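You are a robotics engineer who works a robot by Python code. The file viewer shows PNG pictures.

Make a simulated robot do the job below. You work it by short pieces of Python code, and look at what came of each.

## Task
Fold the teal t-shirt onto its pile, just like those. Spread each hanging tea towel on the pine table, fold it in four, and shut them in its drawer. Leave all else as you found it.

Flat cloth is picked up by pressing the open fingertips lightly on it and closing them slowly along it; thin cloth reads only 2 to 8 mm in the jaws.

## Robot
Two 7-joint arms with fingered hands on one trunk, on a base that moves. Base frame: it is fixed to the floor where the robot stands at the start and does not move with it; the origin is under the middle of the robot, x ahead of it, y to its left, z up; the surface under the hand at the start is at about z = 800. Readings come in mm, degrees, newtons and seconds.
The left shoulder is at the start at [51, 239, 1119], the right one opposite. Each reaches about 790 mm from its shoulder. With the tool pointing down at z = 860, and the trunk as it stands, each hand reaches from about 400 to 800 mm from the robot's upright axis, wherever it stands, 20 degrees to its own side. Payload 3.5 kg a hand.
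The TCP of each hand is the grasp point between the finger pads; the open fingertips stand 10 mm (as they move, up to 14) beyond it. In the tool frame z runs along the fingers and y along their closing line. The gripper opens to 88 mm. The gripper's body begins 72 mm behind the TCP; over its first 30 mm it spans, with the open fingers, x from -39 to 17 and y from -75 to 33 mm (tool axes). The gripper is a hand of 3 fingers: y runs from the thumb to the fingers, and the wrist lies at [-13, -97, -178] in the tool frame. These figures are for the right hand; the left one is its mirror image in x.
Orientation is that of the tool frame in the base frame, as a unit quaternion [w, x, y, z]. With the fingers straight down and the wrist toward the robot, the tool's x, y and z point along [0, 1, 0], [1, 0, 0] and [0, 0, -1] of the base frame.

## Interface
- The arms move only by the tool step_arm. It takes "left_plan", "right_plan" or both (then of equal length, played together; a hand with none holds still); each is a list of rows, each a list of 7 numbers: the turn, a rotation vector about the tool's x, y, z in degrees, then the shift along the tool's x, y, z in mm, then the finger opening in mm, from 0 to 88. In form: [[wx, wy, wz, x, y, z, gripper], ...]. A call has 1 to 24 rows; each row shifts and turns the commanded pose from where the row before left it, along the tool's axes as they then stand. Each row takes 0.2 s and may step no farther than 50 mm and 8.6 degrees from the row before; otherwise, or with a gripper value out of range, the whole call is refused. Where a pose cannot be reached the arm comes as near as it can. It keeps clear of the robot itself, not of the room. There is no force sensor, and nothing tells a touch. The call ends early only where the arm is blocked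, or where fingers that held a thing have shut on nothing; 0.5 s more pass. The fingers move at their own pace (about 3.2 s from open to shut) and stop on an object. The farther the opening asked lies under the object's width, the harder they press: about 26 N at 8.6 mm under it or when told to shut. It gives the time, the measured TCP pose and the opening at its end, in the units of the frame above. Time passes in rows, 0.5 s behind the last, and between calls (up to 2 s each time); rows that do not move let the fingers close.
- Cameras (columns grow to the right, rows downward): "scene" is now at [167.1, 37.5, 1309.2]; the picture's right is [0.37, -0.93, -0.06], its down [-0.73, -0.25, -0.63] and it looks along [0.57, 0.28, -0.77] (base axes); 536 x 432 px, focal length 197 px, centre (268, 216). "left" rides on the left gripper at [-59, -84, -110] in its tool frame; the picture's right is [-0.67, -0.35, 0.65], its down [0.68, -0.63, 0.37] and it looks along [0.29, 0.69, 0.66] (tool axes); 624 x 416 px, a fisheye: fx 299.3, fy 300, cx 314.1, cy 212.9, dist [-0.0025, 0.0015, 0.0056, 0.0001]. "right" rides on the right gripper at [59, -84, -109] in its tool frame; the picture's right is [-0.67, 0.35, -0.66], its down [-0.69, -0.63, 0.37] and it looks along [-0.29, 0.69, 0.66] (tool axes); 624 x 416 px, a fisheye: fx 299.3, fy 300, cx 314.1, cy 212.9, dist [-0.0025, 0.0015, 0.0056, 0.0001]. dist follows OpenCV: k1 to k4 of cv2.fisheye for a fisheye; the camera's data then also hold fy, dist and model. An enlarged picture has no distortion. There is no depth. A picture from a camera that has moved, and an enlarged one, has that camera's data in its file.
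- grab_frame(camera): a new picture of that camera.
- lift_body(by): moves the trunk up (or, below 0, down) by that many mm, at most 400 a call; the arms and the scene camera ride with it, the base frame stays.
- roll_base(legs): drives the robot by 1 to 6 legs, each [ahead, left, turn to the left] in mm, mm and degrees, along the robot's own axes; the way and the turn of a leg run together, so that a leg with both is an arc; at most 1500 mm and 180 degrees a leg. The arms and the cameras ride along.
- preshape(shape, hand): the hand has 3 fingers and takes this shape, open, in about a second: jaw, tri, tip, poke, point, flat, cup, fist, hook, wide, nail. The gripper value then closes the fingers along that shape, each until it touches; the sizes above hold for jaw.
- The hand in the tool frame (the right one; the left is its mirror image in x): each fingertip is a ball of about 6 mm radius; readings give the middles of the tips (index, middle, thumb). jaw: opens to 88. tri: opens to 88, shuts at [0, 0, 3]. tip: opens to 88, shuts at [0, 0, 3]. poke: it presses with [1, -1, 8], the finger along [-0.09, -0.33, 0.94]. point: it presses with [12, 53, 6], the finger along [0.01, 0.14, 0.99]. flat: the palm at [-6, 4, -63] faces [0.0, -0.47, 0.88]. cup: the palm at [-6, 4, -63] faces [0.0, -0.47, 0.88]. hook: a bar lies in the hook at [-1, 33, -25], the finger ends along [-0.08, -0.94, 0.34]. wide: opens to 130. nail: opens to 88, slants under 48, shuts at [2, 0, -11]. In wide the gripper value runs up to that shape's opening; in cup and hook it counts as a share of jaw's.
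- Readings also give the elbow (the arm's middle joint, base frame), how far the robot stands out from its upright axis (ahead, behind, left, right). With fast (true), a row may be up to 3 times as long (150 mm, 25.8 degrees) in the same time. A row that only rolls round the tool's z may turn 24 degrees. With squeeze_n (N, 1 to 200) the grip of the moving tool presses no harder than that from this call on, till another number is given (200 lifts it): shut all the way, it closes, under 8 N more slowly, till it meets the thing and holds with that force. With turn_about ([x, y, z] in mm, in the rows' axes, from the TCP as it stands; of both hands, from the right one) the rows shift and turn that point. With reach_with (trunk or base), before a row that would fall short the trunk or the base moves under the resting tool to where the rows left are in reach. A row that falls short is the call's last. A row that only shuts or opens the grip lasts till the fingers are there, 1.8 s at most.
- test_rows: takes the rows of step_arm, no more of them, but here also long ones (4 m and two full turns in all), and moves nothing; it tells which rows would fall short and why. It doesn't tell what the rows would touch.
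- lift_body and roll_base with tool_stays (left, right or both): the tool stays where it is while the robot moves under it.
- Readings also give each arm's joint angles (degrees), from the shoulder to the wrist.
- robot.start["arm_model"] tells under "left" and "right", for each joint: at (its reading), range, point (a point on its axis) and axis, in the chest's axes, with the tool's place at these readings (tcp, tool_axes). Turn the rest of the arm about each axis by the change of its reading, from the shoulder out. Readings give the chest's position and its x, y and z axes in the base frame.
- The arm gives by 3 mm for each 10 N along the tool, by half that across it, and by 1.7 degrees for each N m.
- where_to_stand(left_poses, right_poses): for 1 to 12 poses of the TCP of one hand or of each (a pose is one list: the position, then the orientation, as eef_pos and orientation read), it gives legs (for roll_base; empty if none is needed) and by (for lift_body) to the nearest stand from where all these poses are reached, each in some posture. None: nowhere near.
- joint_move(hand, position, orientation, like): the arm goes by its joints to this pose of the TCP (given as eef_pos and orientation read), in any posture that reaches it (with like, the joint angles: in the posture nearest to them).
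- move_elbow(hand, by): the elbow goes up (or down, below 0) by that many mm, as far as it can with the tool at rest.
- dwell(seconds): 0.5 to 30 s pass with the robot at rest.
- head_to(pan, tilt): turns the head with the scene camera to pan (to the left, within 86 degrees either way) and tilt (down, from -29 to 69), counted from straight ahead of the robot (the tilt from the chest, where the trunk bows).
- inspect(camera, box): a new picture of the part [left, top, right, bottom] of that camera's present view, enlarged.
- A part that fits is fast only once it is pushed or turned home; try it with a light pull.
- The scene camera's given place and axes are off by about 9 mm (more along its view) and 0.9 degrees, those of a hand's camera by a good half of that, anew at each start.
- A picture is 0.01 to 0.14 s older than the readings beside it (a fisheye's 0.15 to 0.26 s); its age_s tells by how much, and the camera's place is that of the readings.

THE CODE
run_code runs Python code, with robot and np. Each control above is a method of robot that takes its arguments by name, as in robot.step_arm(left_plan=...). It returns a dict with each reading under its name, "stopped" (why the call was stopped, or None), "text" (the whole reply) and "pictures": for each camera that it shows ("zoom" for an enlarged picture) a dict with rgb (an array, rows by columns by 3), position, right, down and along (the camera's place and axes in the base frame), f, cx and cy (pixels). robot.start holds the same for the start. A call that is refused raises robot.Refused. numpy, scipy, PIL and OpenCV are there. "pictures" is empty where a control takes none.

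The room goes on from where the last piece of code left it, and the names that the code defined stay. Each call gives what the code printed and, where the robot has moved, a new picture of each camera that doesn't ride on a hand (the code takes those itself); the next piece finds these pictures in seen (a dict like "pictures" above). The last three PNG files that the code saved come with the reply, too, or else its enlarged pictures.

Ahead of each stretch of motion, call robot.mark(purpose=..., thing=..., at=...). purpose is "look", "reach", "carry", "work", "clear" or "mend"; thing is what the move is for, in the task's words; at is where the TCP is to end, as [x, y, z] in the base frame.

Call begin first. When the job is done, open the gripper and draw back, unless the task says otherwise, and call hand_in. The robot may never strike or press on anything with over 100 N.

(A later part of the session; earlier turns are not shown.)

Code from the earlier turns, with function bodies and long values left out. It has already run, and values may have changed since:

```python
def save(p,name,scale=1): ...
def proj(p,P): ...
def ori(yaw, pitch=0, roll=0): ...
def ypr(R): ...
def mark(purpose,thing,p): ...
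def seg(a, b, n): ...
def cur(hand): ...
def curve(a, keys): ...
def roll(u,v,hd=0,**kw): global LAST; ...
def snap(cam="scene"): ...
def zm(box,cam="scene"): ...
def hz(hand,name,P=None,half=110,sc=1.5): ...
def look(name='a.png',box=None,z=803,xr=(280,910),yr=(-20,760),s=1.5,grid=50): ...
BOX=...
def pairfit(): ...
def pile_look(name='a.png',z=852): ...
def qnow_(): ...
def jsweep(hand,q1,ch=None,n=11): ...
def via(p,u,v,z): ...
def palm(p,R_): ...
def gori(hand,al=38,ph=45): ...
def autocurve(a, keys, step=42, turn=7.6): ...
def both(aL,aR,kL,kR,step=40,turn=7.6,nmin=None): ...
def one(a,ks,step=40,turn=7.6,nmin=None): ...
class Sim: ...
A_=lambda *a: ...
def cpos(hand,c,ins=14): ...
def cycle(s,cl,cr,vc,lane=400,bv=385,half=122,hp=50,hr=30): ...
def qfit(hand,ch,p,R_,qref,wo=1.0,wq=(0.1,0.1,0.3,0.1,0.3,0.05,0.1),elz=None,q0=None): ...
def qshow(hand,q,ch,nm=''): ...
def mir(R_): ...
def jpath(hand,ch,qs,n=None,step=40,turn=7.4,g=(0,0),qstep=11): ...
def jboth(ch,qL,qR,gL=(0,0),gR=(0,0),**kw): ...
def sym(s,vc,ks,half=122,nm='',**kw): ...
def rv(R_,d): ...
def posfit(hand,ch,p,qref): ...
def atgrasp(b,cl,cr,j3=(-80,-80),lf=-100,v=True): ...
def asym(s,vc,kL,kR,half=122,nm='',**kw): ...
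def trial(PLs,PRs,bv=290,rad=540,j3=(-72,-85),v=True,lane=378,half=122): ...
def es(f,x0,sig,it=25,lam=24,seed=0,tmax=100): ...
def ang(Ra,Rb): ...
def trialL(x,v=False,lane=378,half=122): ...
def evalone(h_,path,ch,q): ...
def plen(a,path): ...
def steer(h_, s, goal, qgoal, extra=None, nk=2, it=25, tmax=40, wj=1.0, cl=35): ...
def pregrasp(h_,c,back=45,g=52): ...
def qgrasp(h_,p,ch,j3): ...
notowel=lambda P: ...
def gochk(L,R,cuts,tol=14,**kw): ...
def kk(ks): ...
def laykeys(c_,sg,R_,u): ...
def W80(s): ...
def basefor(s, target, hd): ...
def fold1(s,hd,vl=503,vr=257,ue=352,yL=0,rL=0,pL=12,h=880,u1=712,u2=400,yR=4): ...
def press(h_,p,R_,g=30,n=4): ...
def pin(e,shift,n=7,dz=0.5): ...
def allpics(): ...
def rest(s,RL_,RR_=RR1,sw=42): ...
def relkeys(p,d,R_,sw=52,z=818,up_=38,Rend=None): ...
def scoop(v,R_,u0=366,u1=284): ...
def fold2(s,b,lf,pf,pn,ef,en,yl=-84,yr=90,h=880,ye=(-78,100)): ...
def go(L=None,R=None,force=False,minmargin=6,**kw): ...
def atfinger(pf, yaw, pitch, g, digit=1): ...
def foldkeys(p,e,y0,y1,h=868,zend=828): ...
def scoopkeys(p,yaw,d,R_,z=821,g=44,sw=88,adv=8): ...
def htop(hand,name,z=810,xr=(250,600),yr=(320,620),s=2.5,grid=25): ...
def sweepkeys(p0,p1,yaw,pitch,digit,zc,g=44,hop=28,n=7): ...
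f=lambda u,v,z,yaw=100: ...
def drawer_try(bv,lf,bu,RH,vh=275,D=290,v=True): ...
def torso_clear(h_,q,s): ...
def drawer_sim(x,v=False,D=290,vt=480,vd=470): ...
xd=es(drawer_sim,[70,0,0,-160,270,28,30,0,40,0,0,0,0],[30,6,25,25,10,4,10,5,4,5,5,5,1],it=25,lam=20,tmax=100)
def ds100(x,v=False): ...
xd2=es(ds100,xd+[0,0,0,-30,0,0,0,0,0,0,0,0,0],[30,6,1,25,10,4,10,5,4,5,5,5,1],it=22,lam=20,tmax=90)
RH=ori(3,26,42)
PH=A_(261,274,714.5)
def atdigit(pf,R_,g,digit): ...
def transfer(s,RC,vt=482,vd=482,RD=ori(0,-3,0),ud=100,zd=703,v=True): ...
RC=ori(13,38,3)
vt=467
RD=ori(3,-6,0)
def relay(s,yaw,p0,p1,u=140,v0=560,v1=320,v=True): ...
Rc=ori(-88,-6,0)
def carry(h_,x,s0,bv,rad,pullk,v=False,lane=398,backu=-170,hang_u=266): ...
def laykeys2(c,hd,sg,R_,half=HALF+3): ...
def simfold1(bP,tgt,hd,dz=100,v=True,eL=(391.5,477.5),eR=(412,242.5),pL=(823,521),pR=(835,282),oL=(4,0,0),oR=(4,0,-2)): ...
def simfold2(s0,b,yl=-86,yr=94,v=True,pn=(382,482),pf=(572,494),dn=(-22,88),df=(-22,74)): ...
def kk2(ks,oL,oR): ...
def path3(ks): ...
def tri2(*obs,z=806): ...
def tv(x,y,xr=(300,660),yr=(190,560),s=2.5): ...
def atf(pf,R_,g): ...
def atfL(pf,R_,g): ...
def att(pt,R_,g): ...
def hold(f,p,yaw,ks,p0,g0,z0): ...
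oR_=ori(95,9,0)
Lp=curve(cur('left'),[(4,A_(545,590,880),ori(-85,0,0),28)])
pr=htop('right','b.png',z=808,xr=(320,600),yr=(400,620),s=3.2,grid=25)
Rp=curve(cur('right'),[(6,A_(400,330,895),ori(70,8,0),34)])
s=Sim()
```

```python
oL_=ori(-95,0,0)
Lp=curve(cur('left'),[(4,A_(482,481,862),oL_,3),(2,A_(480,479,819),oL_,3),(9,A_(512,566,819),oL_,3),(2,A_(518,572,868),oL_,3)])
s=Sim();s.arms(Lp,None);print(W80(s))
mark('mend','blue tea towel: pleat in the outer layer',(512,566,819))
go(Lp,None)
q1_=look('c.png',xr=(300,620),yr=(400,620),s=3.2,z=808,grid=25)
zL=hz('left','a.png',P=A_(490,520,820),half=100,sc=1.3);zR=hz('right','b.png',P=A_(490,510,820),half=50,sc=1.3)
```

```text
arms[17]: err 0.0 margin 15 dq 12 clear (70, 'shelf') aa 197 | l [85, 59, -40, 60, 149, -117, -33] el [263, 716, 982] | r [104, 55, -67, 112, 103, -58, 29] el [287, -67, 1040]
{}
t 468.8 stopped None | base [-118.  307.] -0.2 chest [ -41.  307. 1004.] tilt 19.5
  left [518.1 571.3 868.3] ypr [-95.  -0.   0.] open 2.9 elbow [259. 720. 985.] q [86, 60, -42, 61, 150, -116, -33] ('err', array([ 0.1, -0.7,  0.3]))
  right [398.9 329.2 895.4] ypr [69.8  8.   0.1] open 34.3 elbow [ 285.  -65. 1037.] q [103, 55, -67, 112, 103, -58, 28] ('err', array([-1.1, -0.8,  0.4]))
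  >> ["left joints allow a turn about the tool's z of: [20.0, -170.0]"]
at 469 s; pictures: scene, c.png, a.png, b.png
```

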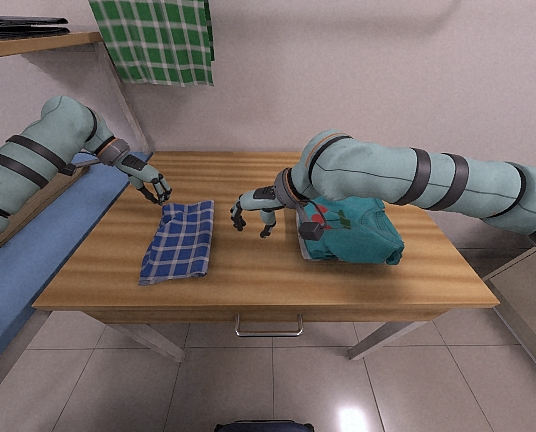

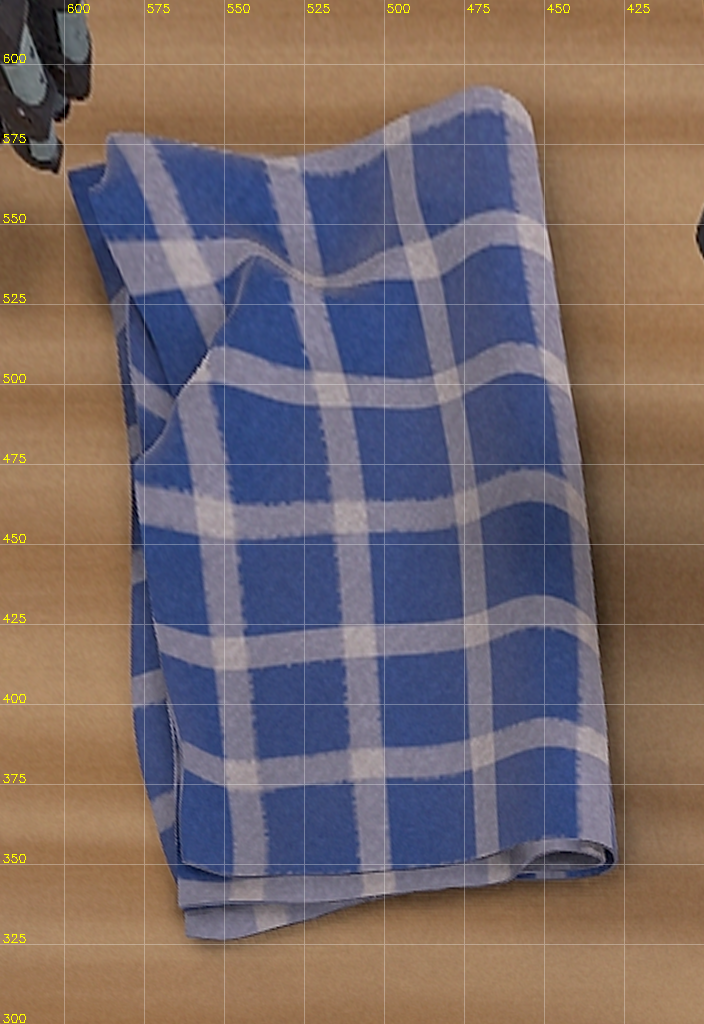

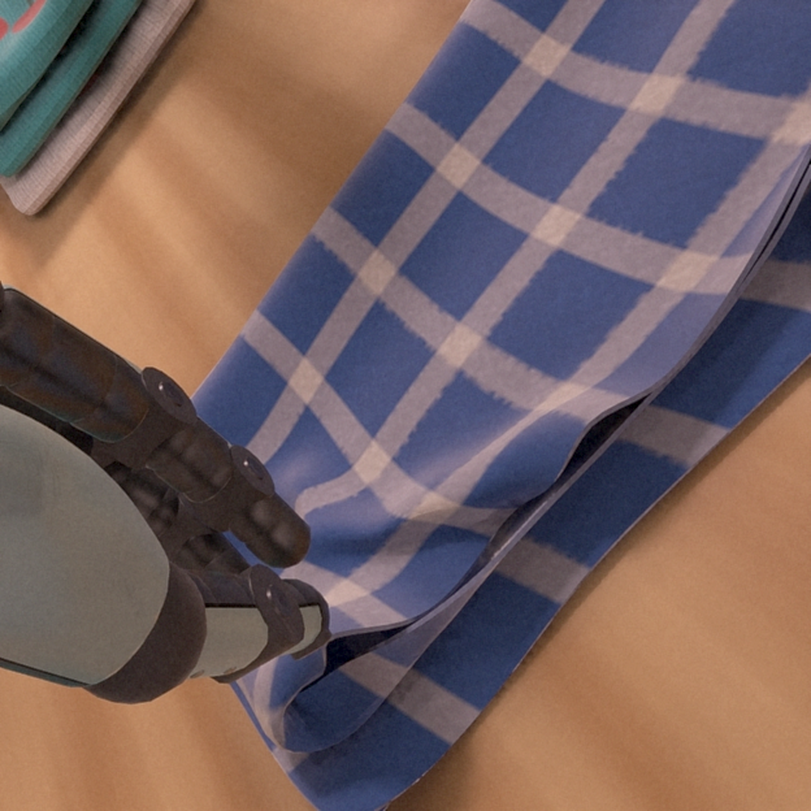

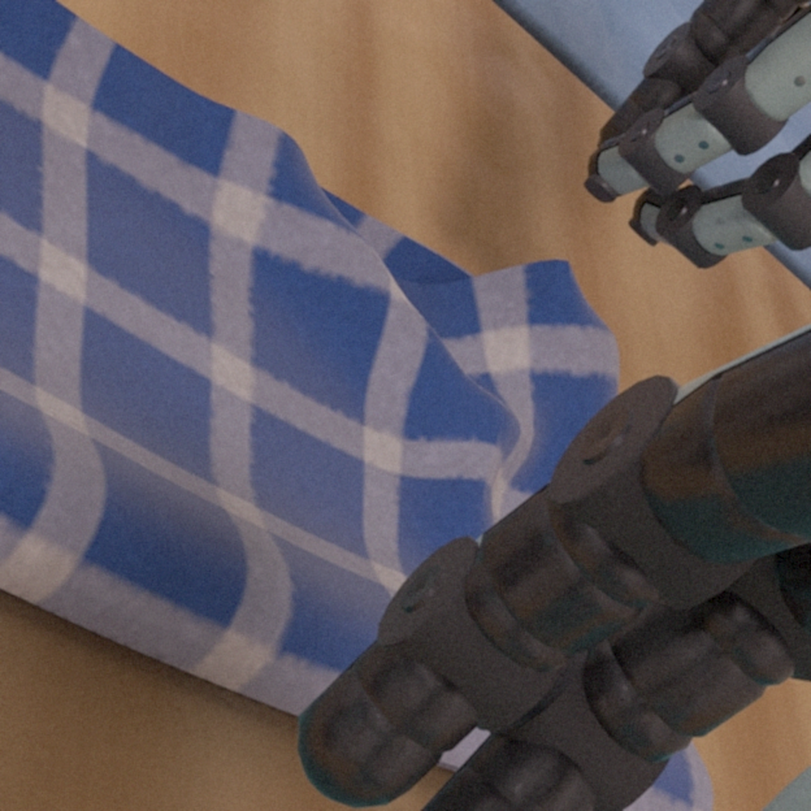

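```python
print(xd,xd2,PH,ypr(RH),ypr(RC),ypr(RD),ypr(Rc),vt)
import linecache
ks_=sorted([k for k in linecache.cache if k.startswith('code')],key=lambda a:int(a[4:]));print(ks_[-5:],len(ks_))
```

```text
[  63.24809097    0.71170899  -40.02224199 -167.72699443  262.34451712   29.19088682   39.61526787    3.89017242   31.6356912    -0.54692934   -1.76439986   -0.29797499    1.00104852] [  36.42195514   -0.83963444  -41.95311458 -214.62549526  264.57619033   25.12277515   38.35069886   -1.13039298   23.52457332    0.53731444   -0.74671811    1.79333472    0.61946476] [261.  274.  714.5] [ 3. 26. 42.] [13. 38.  3.] [ 3. -6. -0.] [-88.  -6.   0.] 467
['code255', 'code256', 'code257', 'code258', 'code259'] 260
at 469 s; pictures: none, as the robot has not moved
```

```python
RH=ori(3,26,42);RC=ori(13,38,3);Ra=ori(-90,-18,0);Rb=ori(-90,-10,0);Rc=ori(-88,-6,0)
def simtransfer(bv,vh,vt,v0=-15,v=True,ul=130,dzl=0):
    s=Sim(v=v);BOX.pop('front',None);oL_=ori(-94,0,0);out={}
    def k(kl,kr,nm,**kw):
        out[nm]=s.keys(kl,kr,nm,**kw)
        if v: print('      ',W80(s),'j6',[np.abs(np.array(Q)[:,5]).min().round() for Q in s.e['Q'].values()],'j4',[np.array(Q)[:,3].min().round() for Q in s.e['Q'].values()],'torso',[round(torso_clear(h_,s.q[h_],s)) for h_ in s.q])
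    k([(A_(598,500,860),oL_,54),(A_(598,498,812.5),oL_,54)],[(A_(330,310,900),ori(40,15,10),32),(A_(325,305,900),ori(30,20,20),32)],'behind')
    k([(A_(497,490,812.5),oL_,54),(A_(505,490,870),oL_,54),(A_(450,500,935),ori(-45,8,0),50)],None,'nudge')
    s.body((-215,bv,0),nm='roll');PH=A_(261,vh,714.5)
    k([(A_(330,bv+290,930),ori(-8,10,0),44)],[(A_(215,vh-104,830),ori(28,20,22),32),(PH-RH[:,2]*42+[-3,0,0],RH,30),(PH+RH[:,2]*7,RH,30)],'handle') if False else None
    k([(A_(340,bv+260,930),ori(-25,9,0),44),(A_(335,bv+280,930),ori(-8,10,0),44),(A_(330,bv+290,930),ori(-8,10,0),44)],[(A_(215,vh-104,830),ori(28,20,22),32),(PH-RH[:,2]*42+[-3,0,0],RH,30),(PH+RH[:,2]*7,RH,30)],'handle')
    s.body((-505,bv,0),nm='pull');BOX['front']=([5,-108,665],[30,692,772])
    k([(A_(160,vt-40,870),ori(6,25,2),42),atdigit((238,vt+3,783),RC,46,-1),atdigit((279,vt,783),RC,50,-1),atdigit((278,vt,797),RC,0,-1)],None,'clamp')
    k([(A_(270,vt-5,860),ori(8,30,2),0),(A_(200,vt-40,1000),ori(-15,5,0),0),(A_(150,260,985),ori(-65,-12,0),0),(A_(ul,v0+60,945+dzl),Ra,0),(A_(ul,v0,915+dzl),Ra,0)],None,'carry')
    k([(A_(ul,v0+33,862+dzl),Ra,0),(A_(ul,v0+145,767+dzl),Rb,0),(A_(ul,v0+195,735+dzl),Rb,0),(A_(ul,v0+203,702+dzl),Rc,0),(A_(ul,v0+238,702+dzl),Rc,26),(A_(ul-5,v0+230,770+dzl),Rc,30)],None,'lay')
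    k([(A_(120,270,850),ori(-60,0,0),36),(A_(110,bv+330,945),ori(-20,22,0),50)],None,'out');BOX.pop('front')
    s.body((-215,bv,0),nm='push');print(s.worst);return s,out
s,out=simtransfer(75,309,500)
```

```text
behind[7]: err 8.0 margin 1 dq 32 clear (16, 'table') aa 201 | l [103, 30, -50, 7, 141, -112, -59] el [323, 555, 1005] | r [67, 44, -34, 143, 71, -94, 92] el [246, -76, 870]
       {'table': 16, 'hump': 60} j6 [np.float64(112.0), np.float64(56.0)] j4 [np.float64(6.0), np.float64(118.0)] torso [143, 100]
nudge[12]: err 157.1 margin 1 dq 16 clear (67, 'table') aa 196 | l [116, 34, -6, 3, 105, -133, -2] el [311, 571, 1094] | r [67, 44, -34, 143, 71, -94, 92] el [246, -76, 870]
       {} j6 [np.float64(122.0)] j4 [np.float64(3.0)] torso [142, 100]
roll: err 157.1 margin 1 dq 0 clear (24, 'upper', 'table') aa 999 | l [116, 34, -5, 3, 105, -133, -2] el [212, 341, 1094] | r [66, 43, -33, 143, 71, -95, 92] el [149, -303, 864]
handle[10]: err 199.5 margin 1 dq 13 clear (49, 'table') aa 138 | l [116, 43, -6, 3, 85, -127, 18] el [199, 385, 1107] | r [56, 1, -66, 89, -12, -63, 121] el [86, -105, 756]
       {'table': 49} j6 [np.float64(126.0), np.float64(63.0)] j4 [np.float64(3.0), np.float64(89.0)] torso [157, 21]
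pull: err 199.5 margin 1 dq 0 clear (97, 'palm', 'table') aa 999 | l [116, 43, -4, 3, 83, -127, 18] el [-91, 386, 1107] | r [56, 1, -66, 89, -12, -63, 121] el [-204, -105, 756]
clamp[12]: err 189.7 margin 1 dq 25 clear (22, 'table') aa 111 | l [90, 39, -70, 3, 131, -14, -34] el [-83, 388, 946] | r [56, 1, -66, 89, -12, -63, 121] el [-204, -105, 756]
       {'table': 22} j6 [np.float64(10.0)] j4 [np.float64(3.0)] torso [159, 21]
carry[22]: err 78.6 margin 1 dq 16 clear (66, 'table') aa 134 | l [123, 3, -61, 11, 132, -108, -20] el [-107, 160, 1067] | r [56, 1, -66, 89, -12, -63, 121] el [-204, -105, 756]
       {} j6 [np.float64(30.0)] j4 [np.float64(3.0)] torso [86, 21]
lay[12]: err 0.1 margin 29 dq 20 clear (39, 'front') aa 112 | l [84, 50, -54, 73, 126, -88, -27] el [-107, 448, 947] | r [56, 1, -66, 89, -12, -63, 121] el [-204, -105, 756]
       {'front': 39} j6 [np.float64(81.0)] j4 [np.float64(31.0)] torso [181, 21]
out[10]: err 0.0 margin 34 dq 7 clear (74, 'flour') aa 151 | l [68, 101, -42, 110, 95, -38, 31] el [-292, 594, 1068] | r [56, 1, -66, 89, -12, -63, 121] el [-204, -105, 756]
       {} j6 [np.float64(38.0)] j4 [np.float64(78.0)] torso [247, 21]
push: err 0.0 margin 24 dq 0 clear (49, 'palm', 'table') aa 999 | l [68, 101, -42, 110, 95, -38, 31] el [-2, 594, 1068] | r [56, 1, -66, 89, -12, -63, 121] el [86, -105, 756]
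{'err': np.float64(199.53511134524118), 'margin': 1, 'dq': 32, 'clear': 16, 'aa': np.float64(110.91660448254063)}
at 469 s; pictures: none, as the robot has not moved
```

```python
def simtransfer(bv,vh,vt,v0=-15,v=True,ul=130,dzl=0,oN=(-88,0,14),start=0):
    s=Sim(v=v);BOX.pop('front',None);oL_=ori(*oN);out={}
    def k(kl,kr,nm,**kw):
        out[nm]=s.keys(kl,kr,nm,**kw)
        if v: print('      ',W80(s),'j6',[np.abs(np.array(Q)[:,5]).min().round() for Q in s.e['Q'].values()],'j4',[np.array(Q)[:,3].min().round() for Q in s.e['Q'].values()],'torso',[round(torso_clear(h_,s.q[h_],s)) for h_ in s.q])
    if start<1:
        k([(A_(596,503,862),oL_,54),(A_(596,498,813),oL_,54)],[(A_(399,325,910),ori(64,10,0),32),(A_(398,322,920),ori(60,12,2),32)],'behind')
        k([(A_(497,490,813),oL_,54),(A_(505,490,870),oL_,54),(A_(450,500,935),ori(-45,8,0),50)],None,'nudge')
    if start<2: s.body((-215,bv,0),nm='roll')
    PH=A_(261,vh,714.5)
    if start<3: k([(A_(340,bv+260,930),ori(-25,9,0),44),(A_(335,bv+280,930),ori(-8,10,0),44),(A_(330,bv+290,930),ori(-8,10,0),44)],[(A_(215,vh-104,830),ori(28,20,22),32),(PH-RH[:,2]*42+[-3,0,0],RH,30),(PH+RH[:,2]*7,RH,30)],'handle')
    if start<4: s.body((-505,bv,0),nm='pull')
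    BOX['front']=([5,-108,665],[30,692,772])
    if start<5: k([(A_(160,vt-40,870),ori(6,25,2),42),atdigit((238,vt+3,783),RC,46,-1),atdigit((279,vt,783),RC,50,-1),atdigit((278,vt,797),RC,0,-1)],None,'clamp')
    k([(A_(270,vt-5,860),ori(8,30,2),0),(A_(200,vt-40,1000),ori(-15,5,0),0),(A_(150,260,985),ori(-65,-12,0),0),(A_(ul,v0+60,945+dzl),Ra,0),(A_(ul,v0,915+dzl),Ra,0)],None,'carry')
    k([(A_(ul,v0+33,862+dzl),Ra,0),(A_(ul,v0+145,767+dzl),Rb,0),(A_(ul,v0+195,735+dzl),Rb,0),(A_(ul,v0+203,702+dzl),Rc,0),(A_(ul,v0+238,702+dzl),Rc,26),(A_(ul-5,v0+230,770+dzl),Rc,30)],None,'lay')
    k([(A_(120,270,850),ori(-60,0,0),36),(A_(110,bv+330,945),ori(-20,22,0),50)],None,'out');BOX.pop('front')
    s.body((-215,bv,0),nm='push');print(s.worst);return s,out
print(ori(-88,0,14)[:,2])
s,out=simtransfer(75,309,500,oN=(-88,0,14) if ori(-88,0,14)[0,2]>0 else (-88,0,-14))
```

```text
[ 0.24177452  0.00844295 -0.97029573]
behind[5]: err 0.0 margin 24 dq 10 clear (76, 'table') aa 268 | l [84, 47, -39, 56, 122, -90, -47] el [287, 667, 947] | r [104, 58, -67, 116, 95, -56, 44] el [279, -79, 1049]
       {} j6 [np.float64(90.0), np.float64(56.0)] j4 [np.float64(51.0), np.float64(112.0)] torso [177, 189]
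nudge[11]: err 0.0 margin 31 dq 21 clear (44, 'shelf') aa 209 | l [78, 82, -38, 113, 112, -70, 27] el [181, 794, 1023] | r [104, 58, -67, 116, 95, -56, 44] el [279, -79, 1049]
       {'shelf': 44} j6 [np.float64(70.0)] j4 [np.float64(77.0)] torso [231, 189]
roll: err 0.0 margin 28 dq 0 clear (46, 'upper', 'shelf') aa 999 | l [78, 82, -38, 113, 112, -70, 27] el [82, 563, 1023] | r [104, 58, -67, 116, 95, -56, 44] el [183, -309, 1049]
handle[11]: err 0.0 margin 14 dq 21 clear (49, 'table') aa 179 | l [71, 102, -38, 127, 91, -67, 69] el [-2, 592, 1074] | r [73, 6, -82, 89, -2, -73, 145] el [150, -106, 815]
       {'table': 49} j6 [np.float64(63.0), np.float64(57.0)] j4 [np.float64(115.0), np.float64(89.0)] torso [228, 69]
pull: err 0.0 margin 17 dq 0 clear (68, 'upper', 'flour') aa 999 | l [71, 102, -38, 127, 91, -67, 69] el [-292, 592, 1074] | r [73, 6, -82, 89, -2, -73, 145] el [-140, -106, 815]
clamp[12]: err 0.0 margin 20 dq 10 clear (11, 'white') aa 163 | l [63, 62, -42, 72, 14, -41, 83] el [-180, 525, 911] | r [73, 6, -82, 89, -2, -73, 145] el [-140, -106, 815]
       {'white': 11} j6 [np.float64(36.0)] j4 [np.float64(64.0)] torso [208, 69]
carry[22]: err 1.1 margin 9 dq 20 clear (38, 'white') aa 154 | l [123, 3, -61, 11, 132, -108, -20] el [-107, 160, 1067] | r [73, 6, -82, 89, -2, -73, 145] el [-140, -106, 815]
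       {'white': 38} j6 [np.float64(41.0)] j4 [np.float64(11.0)] torso [86, 69]
lay[12]: err 0.2 margin 29 dq 20 clear (39, 'front') aa 112 | l [84, 50, -55, 73, 126, -87, -27] el [-107, 448, 948] | r [73, 6, -82, 89, -2, -73, 145] el [-140, -106, 815]
       {'front': 39} j6 [np.float64(81.0)] j4 [np.float64(31.0)] torso [181, 69]
out[10]: err 0.0 margin 34 dq 7 clear (74, 'flour') aa 152 | l [68, 101, -42, 110, 95, -38, 31] el [-292, 594, 1068] | r [73, 6, -82, 89, -2, -73, 145] el [-140, -106, 815]
       {} j6 [np.float64(38.0)] j4 [np.float64(78.0)] torso [247, 69]
push: err 0.0 margin 27 dq 0 clear (49, 'palm', 'table') aa 999 | l [68, 101, -42, 110, 95, -38, 31] el [-2, 594, 1068] | r [73, 6, -82, 89, -2, -73, 145] el [150, -106, 815]
{'err': np.float64(1.1), 'margin': 9, 'dq': 21, 'clear': 11, 'aa': np.float64(112.20600439978108)}
at 469 s; pictures: none, as the robot has not moved
```

```python
Ra=ori(-81,-15,0);Rb=ori(-81,-10,0);Rc=ori(-81,-6,0)
s,out=simtransfer(55,289,488,oN=(-88,0,14))
```

```text
behind[5]: err 0.0 margin 24 dq 10 clear (76, 'table') aa 268 | l [84, 47, -39, 56, 122, -90, -47] el [287, 667, 947] | r [104, 58, -67, 116, 95, -56, 44] el [279, -79, 1049]
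       {} j6 [np.float64(90.0), np.float64(56.0)] j4 [np.float64(51.0), np.float64(112.0)] torso [177, 189]
nudge[11]: err 0.0 margin 31 dq 21 clear (44, 'shelf') aa 209 | l [78, 82, -38, 113, 112, -70, 27] el [181, 794, 1023] | r [104, 58, -67, 116, 95, -56, 44] el [279, -79, 1049]
       {'shelf': 44} j6 [np.float64(70.0)] j4 [np.float64(77.0)] torso [231, 189]
roll: err 0.0 margin 28 dq 0 clear (47, 'upper', 'shelf') aa 999 | l [78, 82, -38, 113, 112, -70, 27] el [82, 543, 1023] | r [104, 58, -67, 116, 95, -56, 44] el [183, -329, 1049]
handle[11]: err 0.0 margin 14 dq 21 clear (49, 'table') aa 179 | l [71, 102, -38, 127, 91, -67, 69] el [-2, 572, 1074] | r [73, 6, -82, 89, -2, -73, 145] el [150, -126, 815]
       {'table': 49} j6 [np.float64(63.0), np.float64(57.0)] j4 [np.float64(115.0), np.float64(89.0)] torso [228, 69]
pull: err 0.0 margin 17 dq 0 clear (88, 'upper', 'flour') aa 999 | l [71, 102, -38, 127, 91, -67, 69] el [-292, 572, 1074] | r [73, 6, -82, 89, -2, -73, 145] el [-140, -126, 815]
clamp[12]: err 0.0 margin 20 dq 10 clear (26, 'white') aa 164 | l [63, 62, -41, 71, 14, -39, 82] el [-181, 507, 911] | r [73, 6, -82, 89, -2, -73, 145] el [-140, -126, 815]
       {'white': 26} j6 [np.float64(35.0)] j4 [np.float64(63.0)] torso [209, 69]
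carry[22]: err 0.0 margin 24 dq 20 clear (51, 'white') aa 154 | l [116, 18, -63, 41, 129, -100, -2] el [-74, 222, 1055] | r [73, 6, -82, 89, -2, -73, 145] el [-140, -126, 815]
       {'white': 51} j6 [np.float64(39.0)] j4 [np.float64(41.0)] torso [115, 69]
lay[12]: err 0.0 margin 38 dq 7 clear (35, 'front') aa 117 | l [82, 54, -55, 76, 124, -83, -23] el [-118, 447, 950] | r [73, 6, -82, 89, -2, -73, 145] el [-140, -126, 815]
       {'front': 35} j6 [np.float64(77.0)] j4 [np.float64(48.0)] torso [189, 69]
out[9]: err 0.0 margin 34 dq 10 clear (94, 'flour') aa 163 | l [68, 102, -43, 110, 95, -38, 31] el [-292, 574, 1068] | r [73, 6, -82, 89, -2, -73, 145] el [-140, -126, 815]
       {} j6 [np.float64(38.0)] j4 [np.float64(82.0)] torso [247, 69]
push: err 0.0 margin 27 dq 0 clear (49, 'palm', 'table') aa 999 | l [68, 102, -43, 110, 95, -38, 31] el [-2, 574, 1068] | r [73, 6, -82, 89, -2, -73, 145] el [150, -126, 815]
{'err': np.float64(2.2354697763303686e-05), 'margin': 14, 'dq': 21, 'clear': 26, 'aa': np.float64(117.27860246088102)}
at 469 s; pictures: none, as the robot has not moved
```

```python
oL_=ori(-90,0,14)
Lp=curve(cur('left'),[(7,A_(594,506,858),oL_,54),(2,A_(594,502,813),oL_,54)])
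Lp+=seg(Lp[-1],(A_(500,488,813),oL_,54),9)
Rp=curve(cur('right'),[(5,A_(398,322,920),ori(60,12,2),32)])
s=Sim();s.arms(Lp,Rp);print(W80(s))
mark('carry','blue tea towel: to the table edge',Lp[-1][0])
go(Lp,Rp)
q1_=look('c.png',xr=(220,540),yr=(380,600),s=3.2,z=804,grid=25)
zL=hz('left','a.png',P=A_(430,500,810),half=120,sc=1.2)
```

```text
arms[18]: err 0.0 margin 18 dq 5 clear (70, 'blue') aa 226 | l [71, 60, -38, 90, 121, -82, -34] el [234, 740, 934] | r [104, 58, -67, 116, 95, -56, 44] el [279, -79, 1049]
{}
t 473.4 stopped None | base [-118.  307.] -0.2 chest [ -42.  307. 1005.] tilt 19.5
  left [500.  486.8 813.1] ypr [-90.2   0.   14. ] open 54.2 elbow [232. 743. 938.] q [73, 61, -39, 91, 121, -82, -33] ('err', array([ 0. , -1.2,  0.1]))
  right [397.7 322.3 920.1] ypr [60.3 11.8  2.2] open 32.6 elbow [ 275.  -80. 1051.] q [105, 59, -66, 117, 96, -57, 44] ('err', array([-0.3,  0.3,  0.1]))
  >> ["left joints allow a turn about the tool's z of: [180.0, -140.0]", "right joints allow a turn about the tool's z of: [140.0, -90.0]"]
at 473 s; pictures: scene, c.png, a.png
```

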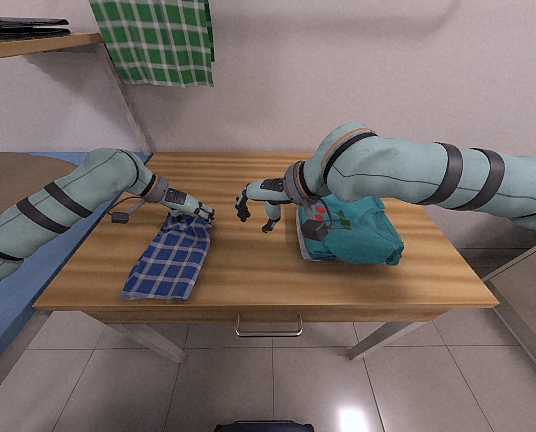

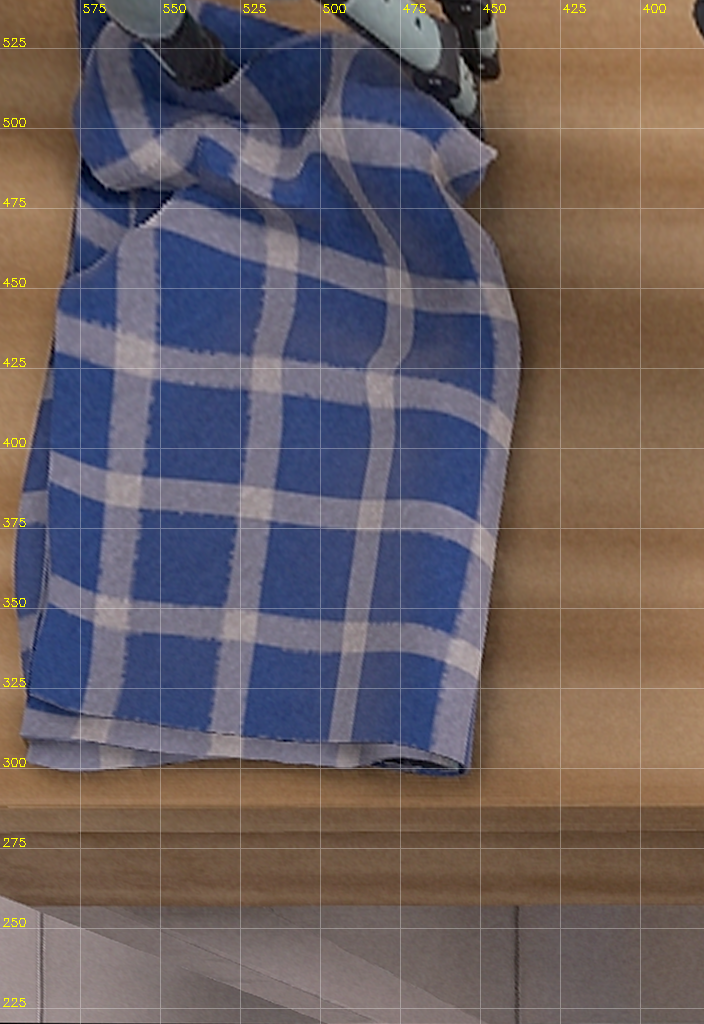

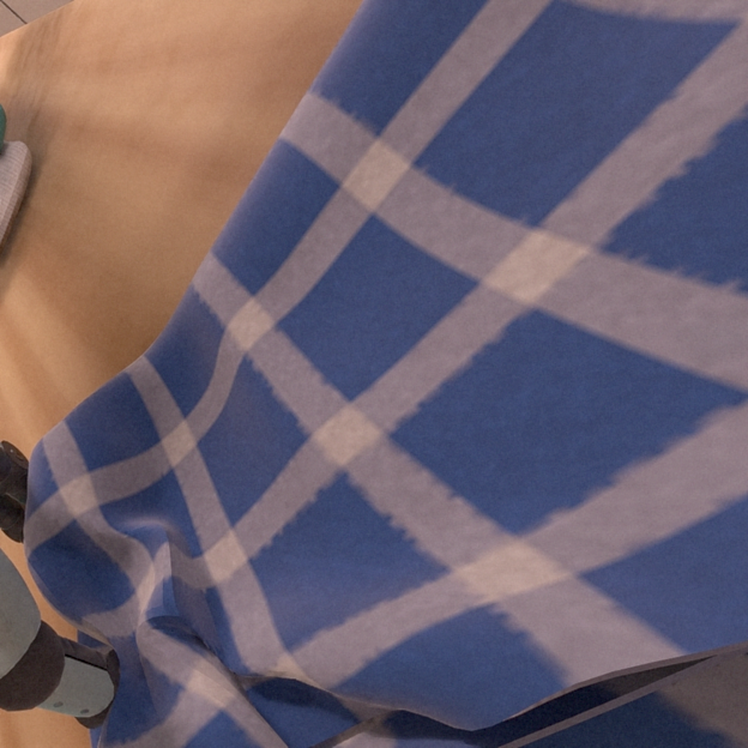

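```python
Lp=curve(cur('left'),[(3,A_(540,490,816),oL_,54),(3,A_(545,500,880),oL_,40)])
mark('mend','blue tea towel: far end rumpled by the push',Lp[-1][0])
go(Lp,None)
q1_=look('c.png',xr=(260,600),yr=(400,630),s=3.0,z=808,grid=25)
zL=hz('left','a.png',P=A_(480,510,815),half=100,sc=1.3);zR=hz('right','b.png',P=A_(450,500,815),half=70,sc=1.3)
```

```text
t 475.1 stopped None | base [-118.  307.] -0.2 chest [ -42.  306. 1005.] tilt 19.5
  left [545.2 499.3 880.5] ypr [-90.2   0.   14. ] open 39.1 elbow [262. 714. 975.] q [85, 58, -40, 75, 130, -93, -34] ('err', array([ 0.2, -0.7,  0.5]))
  right [397.6 322.  920.1] ypr [60.3 11.9  2.2] open 32.6 elbow [ 275.  -80. 1051.] q [105, 59, -66, 117, 96, -57, 44] ('err', array([-0.4,  0. ,  0.1]))
  >> ["left joints allow a turn about the tool's z of: [70.0, -150.0]"]
at 475 s; pictures: scene, c.png, a.png, b.png
```

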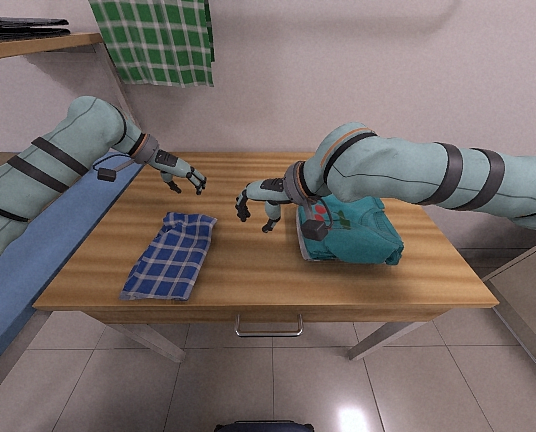

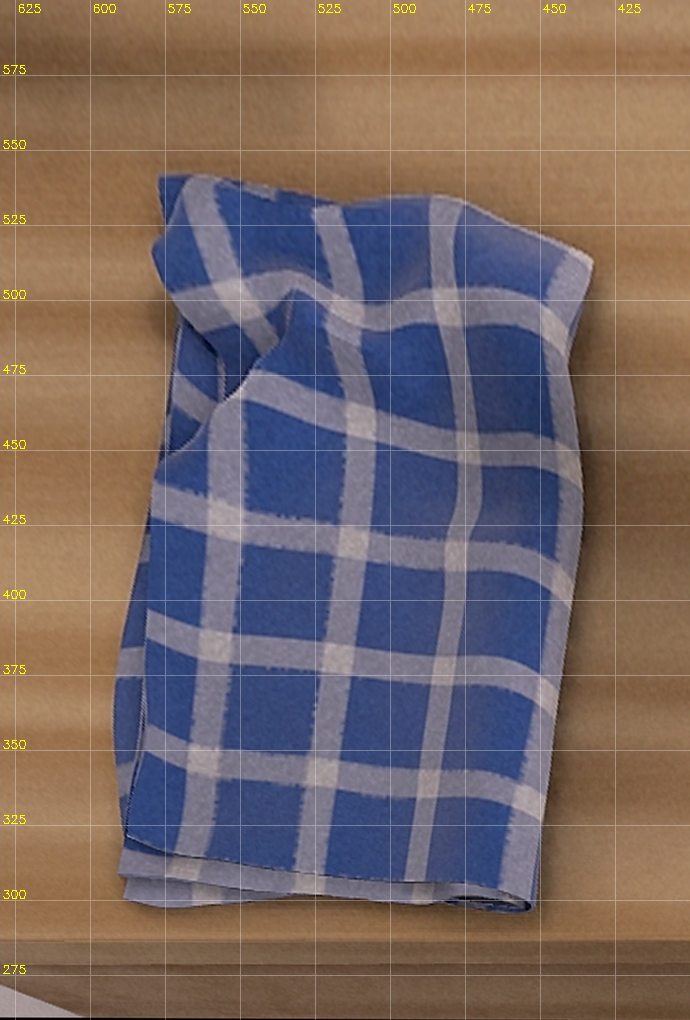

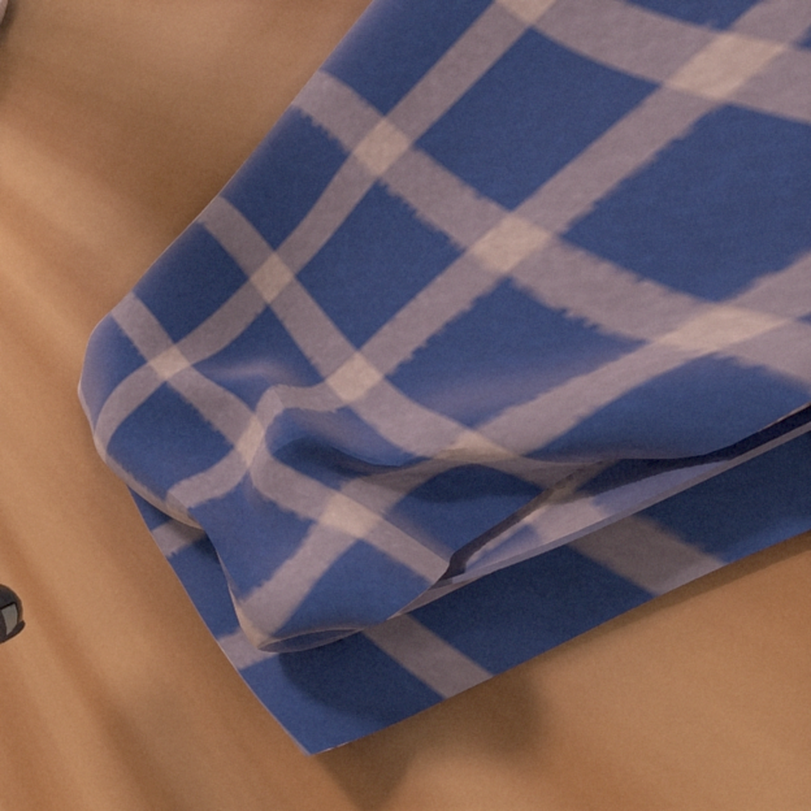

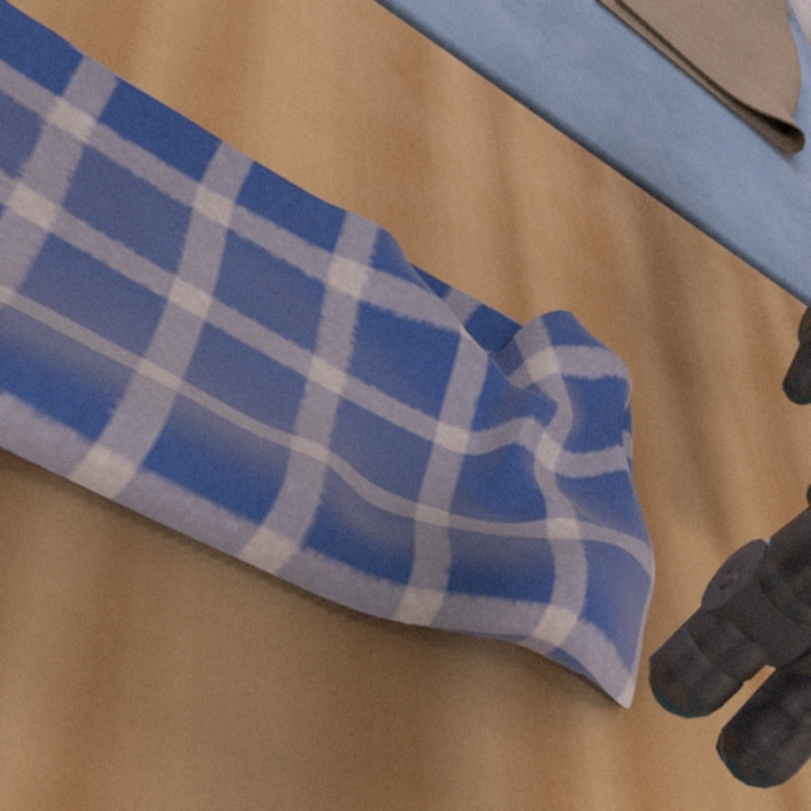

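```python
Rp=curve(cur('right'),[(6,A_(352,500,850),ori(86,0,0),48),(2,A_(350,508,813.5),ori(86,0,0),48)])
Rp+=seg(Rp[-1],(A_(305,486,813.5),ori(91,0,0),48),6)
Lp=curve(cur('left'),[(8,A_(490,560,930),ori(-62,6,6),44)])
s=Sim();s.arms(Lp,Rp);print(W80(s))
mark('carry','blue tea towel: to the table edge',Rp[-1][0])
go(Lp,Rp)
q1_=look('c.png',xr=(230,570),yr=(400,630),s=3.0,z=806,grid=25)
zL=hz('left','a.png',P=A_(380,510,815),half=100,sc=1.3);zR=hz('right','b.png',half=110,sc=1.2)
```

```text
arms[14]: err 0.0 margin 32 dq 9 clear (38, 'shelf') aa 106 | l [76, 79, -35, 95, 129, -79, -8] el [190, 789, 1009] | r [106, 22, -75, 95, 100, -61, 22] el [320, 102, 999]
{'shelf': 38, 'hump': 51}
t 478.1 stopped None | base [-118.  307.] -0.2 chest [ -42.  308. 1005.] tilt 19.5
  left [490.3 559.2 929.9] ypr [-62.2   6.    6. ] open 43.0 elbow [ 189.  789. 1009.] q [77, 78, -35, 95, 129, -80, -6] ('err', array([ 0.3, -0.8, -0.1]))
  right [304.5 486.8 813.7] ypr [91. -0.  0.] open 47.0 elbow [318. 101. 998.] q [106, 22, -74, 97, 100, -62, 24] ('err', array([-0.5,  0.8,  0.2]))
  >> ["left joints allow a turn about the tool's z of: [50.0, -130.0]", "right joints allow a turn about the tool's z of: [80.0, -80.0]"]
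at 478 s; pictures: scene, c.png, a.png, b.png
```

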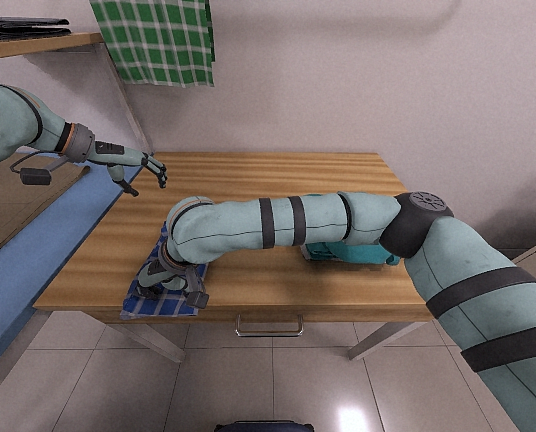

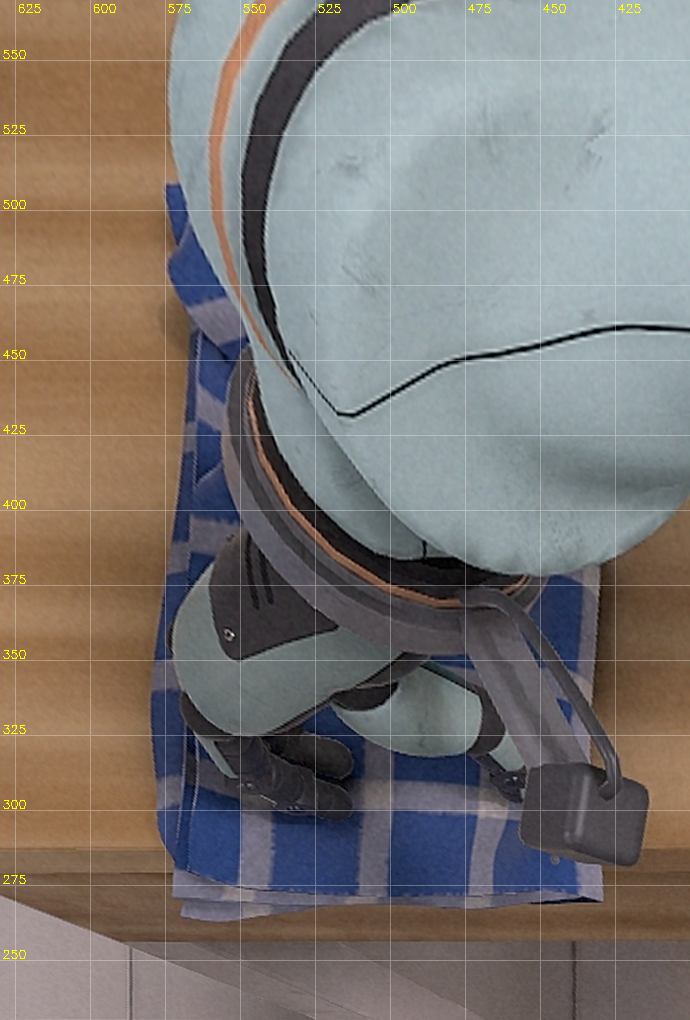

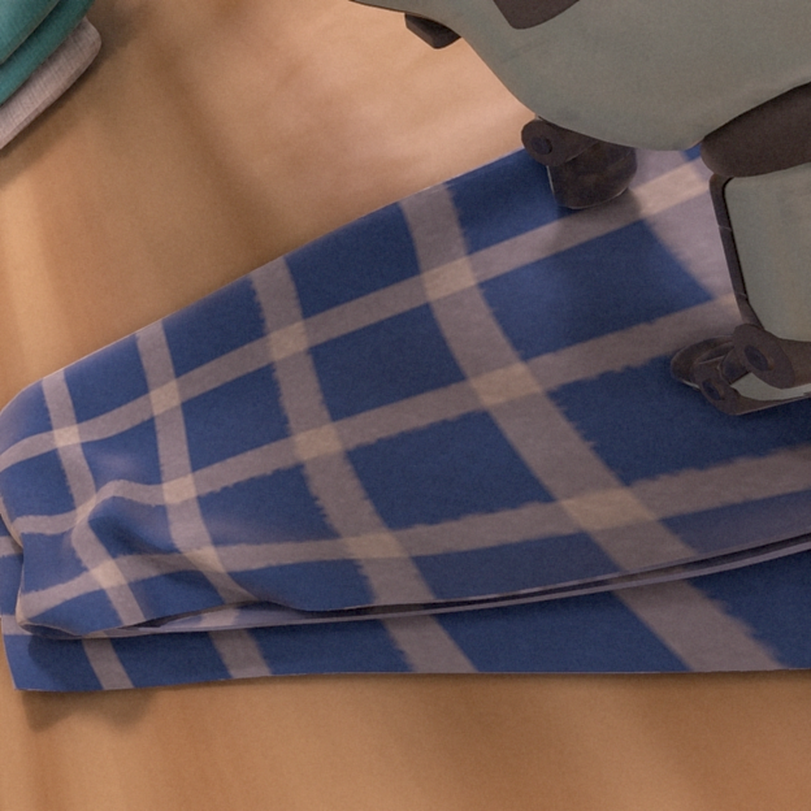

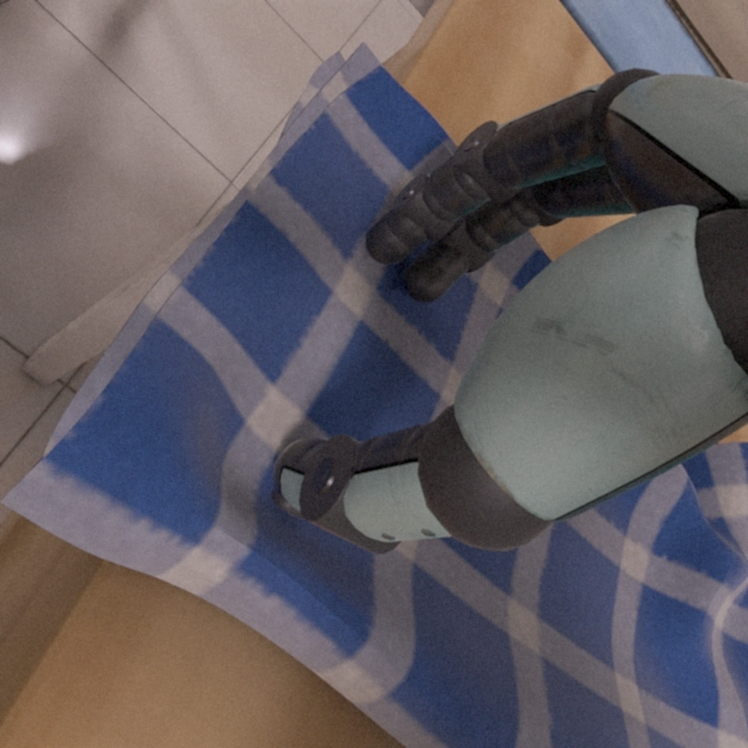

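```python
Rp=curve(cur('right'),[(2,A_(296,481,812.8),ori(91,0,0),48),(2,A_(300,478,860),ori(88,2,0),44),(5,A_(375,345,915),ori(60,12,2),32)])
Lp=curve(cur('left'),[(9,A_(455,520,935),ori(-45,8,0),46)])
s=Sim();s.arms(Lp,Rp);print(W80(s))
go(Lp,Rp)
q1_=look('c.png',xr=(230,570),yr=(400,630),s=3.0,z=806,grid=25)
s,out=simtransfer(60,294,500,start=1)
```

```text
arms[9]: err 0.0 margin 25 dq 8 clear (38, 'shelf') aa 110 | l [77, 84, -38, 111, 115, -69, 22] el [171, 800, 1027] | r [105, 55, -67, 119, 89, -58, 53] el [288, -62, 1048]
{'shelf': 38, 'post2': 56, 'hump': 49}
t 480.5 stopped None | base [-118.  307.] -0.2 chest [ -42.  307. 1004.] tilt 19.6
  left [455.  520.1 935.2] ypr [-45.    8.3  -0.1] open 44.6 elbow [ 169.  801. 1025.] q [78, 84, -38, 111, 116, -69, 23] ('err', array([-0. ,  0.1,  0.2]))
  right [374.1 345.  915. ] ypr [60.1 12.3  2. ] open 31.9 elbow [ 283.  -64. 1052.] q [106, 56, -68, 120, 90, -58, 53] ('err', array([-0.9,  0. ,  0. ]))
  >> ["left joints allow a turn about the tool's z of: [70.0, -100.0]", "right joints allow a turn about the tool's z of: [130.0, -100.0]"]
roll: err 0.0 margin 25 dq 0 clear (43, 'upper', 'shelf') aa 999 | l [77, 84, -38, 111, 115, -69, 22] el [72, 554, 1026] | r [106, 55, -68, 119, 89, -58, 53] el [191, -308, 1051]
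handle[11]: err 0.0 margin 14 dq 18 clear (49, 'table') aa 178 | l [72, 102, -39, 127, 91, -67, 69] el [-2, 577, 1075] | r [74, 7, -82, 89, -2, -73, 145] el [151, -121, 816]
       {'table': 49} j6 [np.float64(62.0), np.float64(59.0)] j4 [np.float64(113.0), np.float64(89.0)] torso [228, 69]
pull: err 0.0 margin 17 dq 0 clear (83, 'upper', 'flour') aa 999 | l [72, 102, -39, 127, 91, -67, 69] el [-292, 577, 1075] | r [74, 7, -82, 89, -2, -73, 145] el [-139, -121, 816]
clamp[12]: err 0.0 margin 20 dq 10 clear (22, 'white') aa 166 | l [63, 63, -42, 70, 15, -38, 82] el [-182, 513, 914] | r [74, 7, -82, 89, -2, -73, 145] el [-139, -121, 816]
       {'white': 22} j6 [np.float64(33.0)] j4 [np.float64(62.0)] torso [210, 69]
carry[22]: err 0.0 margin 24 dq 21 clear (49, 'white') aa 154 | l [117, 17, -64, 39, 130, -100, -2] el [-76, 221, 1057] | r [74, 7, -82, 89, -2, -73, 145] el [-139, -121, 816]
       {'white': 49} j6 [np.float64(38.0)] j4 [np.float64(39.0)] torso [112, 69]
lay[12]: err 0.0 margin 37 dq 7 clear (35, 'front') aa 115 | l [83, 54, -56, 76, 124, -82, -23] el [-116, 450, 954] | r [74, 7, -82, 89, -2, -73, 145] el [-139, -121, 816]
       {'front': 35} j6 [np.float64(76.0)] j4 [np.float64(47.0)] torso [188, 69]
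out[9]: err 0.0 margin 33 dq 9 clear (90, 'flour') aa 162 | l [71, 102, -45, 111, 95, -37, 30] el [-292, 578, 1071] | r [74, 7, -82, 89, -2, -73, 145] el [-139, -121, 816]
       {} j6 [np.float64(37.0)] j4 [np.float64(82.0)] torso [247, 69]
push: err 0.0 margin 27 dq 0 clear (49, 'palm', 'table') aa 999 | l [71, 102, -45, 111, 95, -37, 30] el [-2, 578, 1071] | r [74, 7, -82, 89, -2, -73, 145] el [151, -121, 816]
{'err': np.float64(0.0001284737137878951), 'margin': 14, 'dq': 21, 'clear': 22, 'aa': np.float64(115.32557809436142)}
at 481 s; pictures: scene, c.png
```

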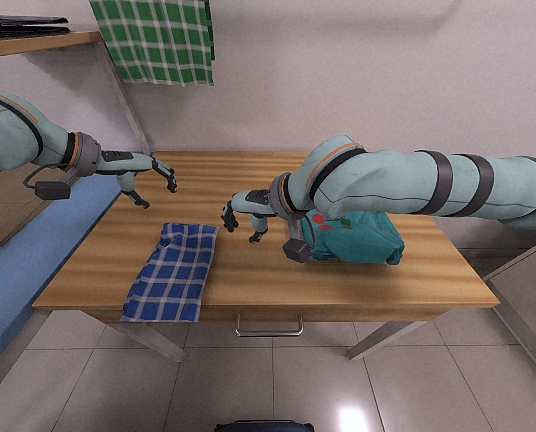

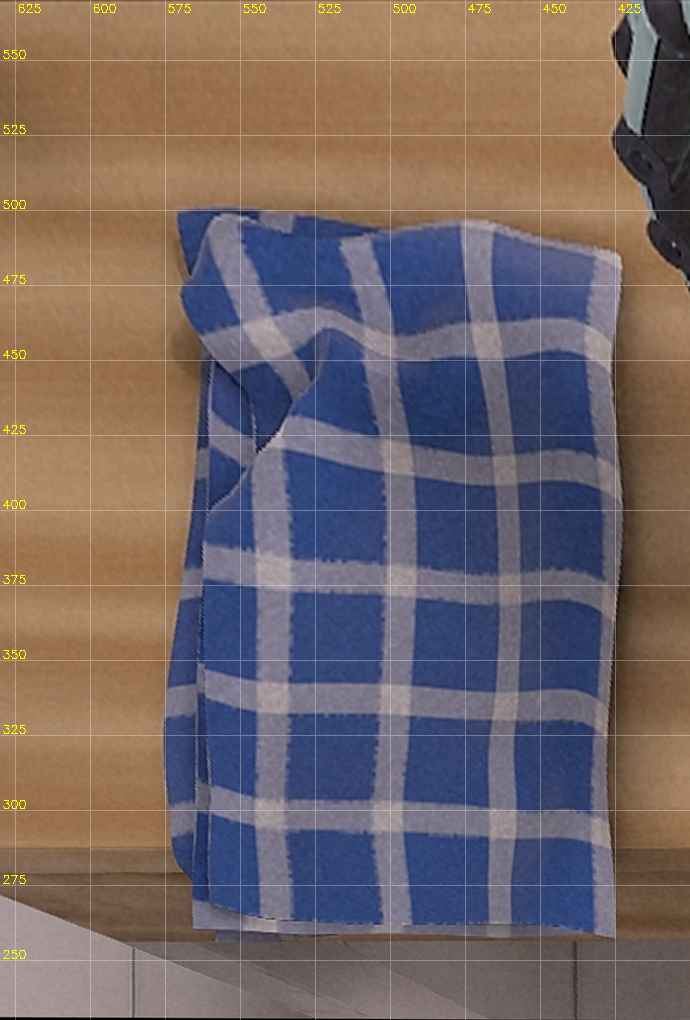

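```python
PH=A_(261,294,714.5)
mark('reach','drawer',PH)
roll(-215,60,0);r=robot.head_to(pan=12,tilt=28);LAST=r
kL=[(A_(345,320,932),ori(-25,9,0),44),(A_(335,345,930),ori(-8,12,0),44)];kR=[(A_(215,190,830),ori(28,20,22),32),(PH-RH[:,2]*42+[-3,0,0],RH,30)]
s=Sim();L,R=s.keys(kL,kR,'to handle');print(W80(s));s.keys(None,[(PH+RH[:,2]*7,RH,30)],'on')
gochk(L,R,[])
zR=hz('right','a.png',PH,90,1.3)
p=snap();u_,v_=proj(p,A_(265,400,760));zS=zm([u_-90,v_-45,u_+70,v_+45]);save(zS,'b.png',2)
bar=np.array([[261,v,714.5] for v in (240,272,300,350)],float);print(proj(zR,bar)*1.3,proj(zS,bar)*2)
```

```text
t 482.8 stopped None | base [-214.   61.] -0.1 chest [-139.   61. 1004.] tilt 19.5
  left [357.1 274.9 935.3] ypr [-44.8   8.4  -0. ] open 44.6 elbow [  71.  556. 1025.] q [78, 84, -38, 111, 116, -69, 23] ('err', array([0., 0., 0.]))
  right [276.4 100.3 915.5] ypr [60.3 12.2  1.9] open 32.2 elbow [ 187. -309. 1052.] q [107, 56, -68, 120, 90, -58, 53] ('err', array([0., 0., 0.]))
to handle[9]: err 0.0 margin 14 dq 18 clear (56, 'table') aa 180 | l [71, 101, -39, 128, 87, -66, 72] el [2, 578, 1072] | r [72, 13, -80, 103, 3, -81, 143] el [158, -154, 816]
{'table': 56}
on[2]: err 0.0 margin 26 dq 7 clear (49, 'table') aa 201 | l [71, 101, -39, 128, 87, -66, 72] el [2, 578, 1072] | r [74, 7, -83, 90, -1, -74, 146] el [153, -120, 817]
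t 486.7 stopped None | base [-214.   61.] -0.1 chest [-139.   62. 1004.] tilt 19.5
  left [335.6 346.  929.6] ypr [-8.3 11.8 -0.1] open 44.4 elbow [   1.  579. 1068.] q [73, 100, -39, 128, 89, -68, 71] ('err', array([ 0.6,  1. , -0.4]))
  right [246.5 265.5 741.9] ypr [ 2.8 26.1 41.9] open 31.4 elbow [ 154. -155.  812.] q [72, 13, -79, 105, 4, -82, 142] ('err', array([ 0.7,  0.2, -0.7]))
  >> ["left joints allow a turn about the tool's z of: [110.0, -60.0]", "right joints allow a turn about the tool's z of: [50.0, -130.0]"]
row 9 dev {'left': [0, 0, 0, 0, 1, 0, 0], 'right': [-1, 0, 1, 1, -1, 0, -1]}
[[709.52062329 454.5583937 ]
 [548.04982054 394.01926283]
 [420.23756483 346.09949811]
 [218.21530348 270.35668943]] [[1013.81675857  558.72366124]
 [ 937.79850585  546.7176939 ]
 [ 872.58099784  536.41754568]
 [ 759.029301    518.4837217 ]]
at 487 s; pictures: scene, a.png, b.png
```

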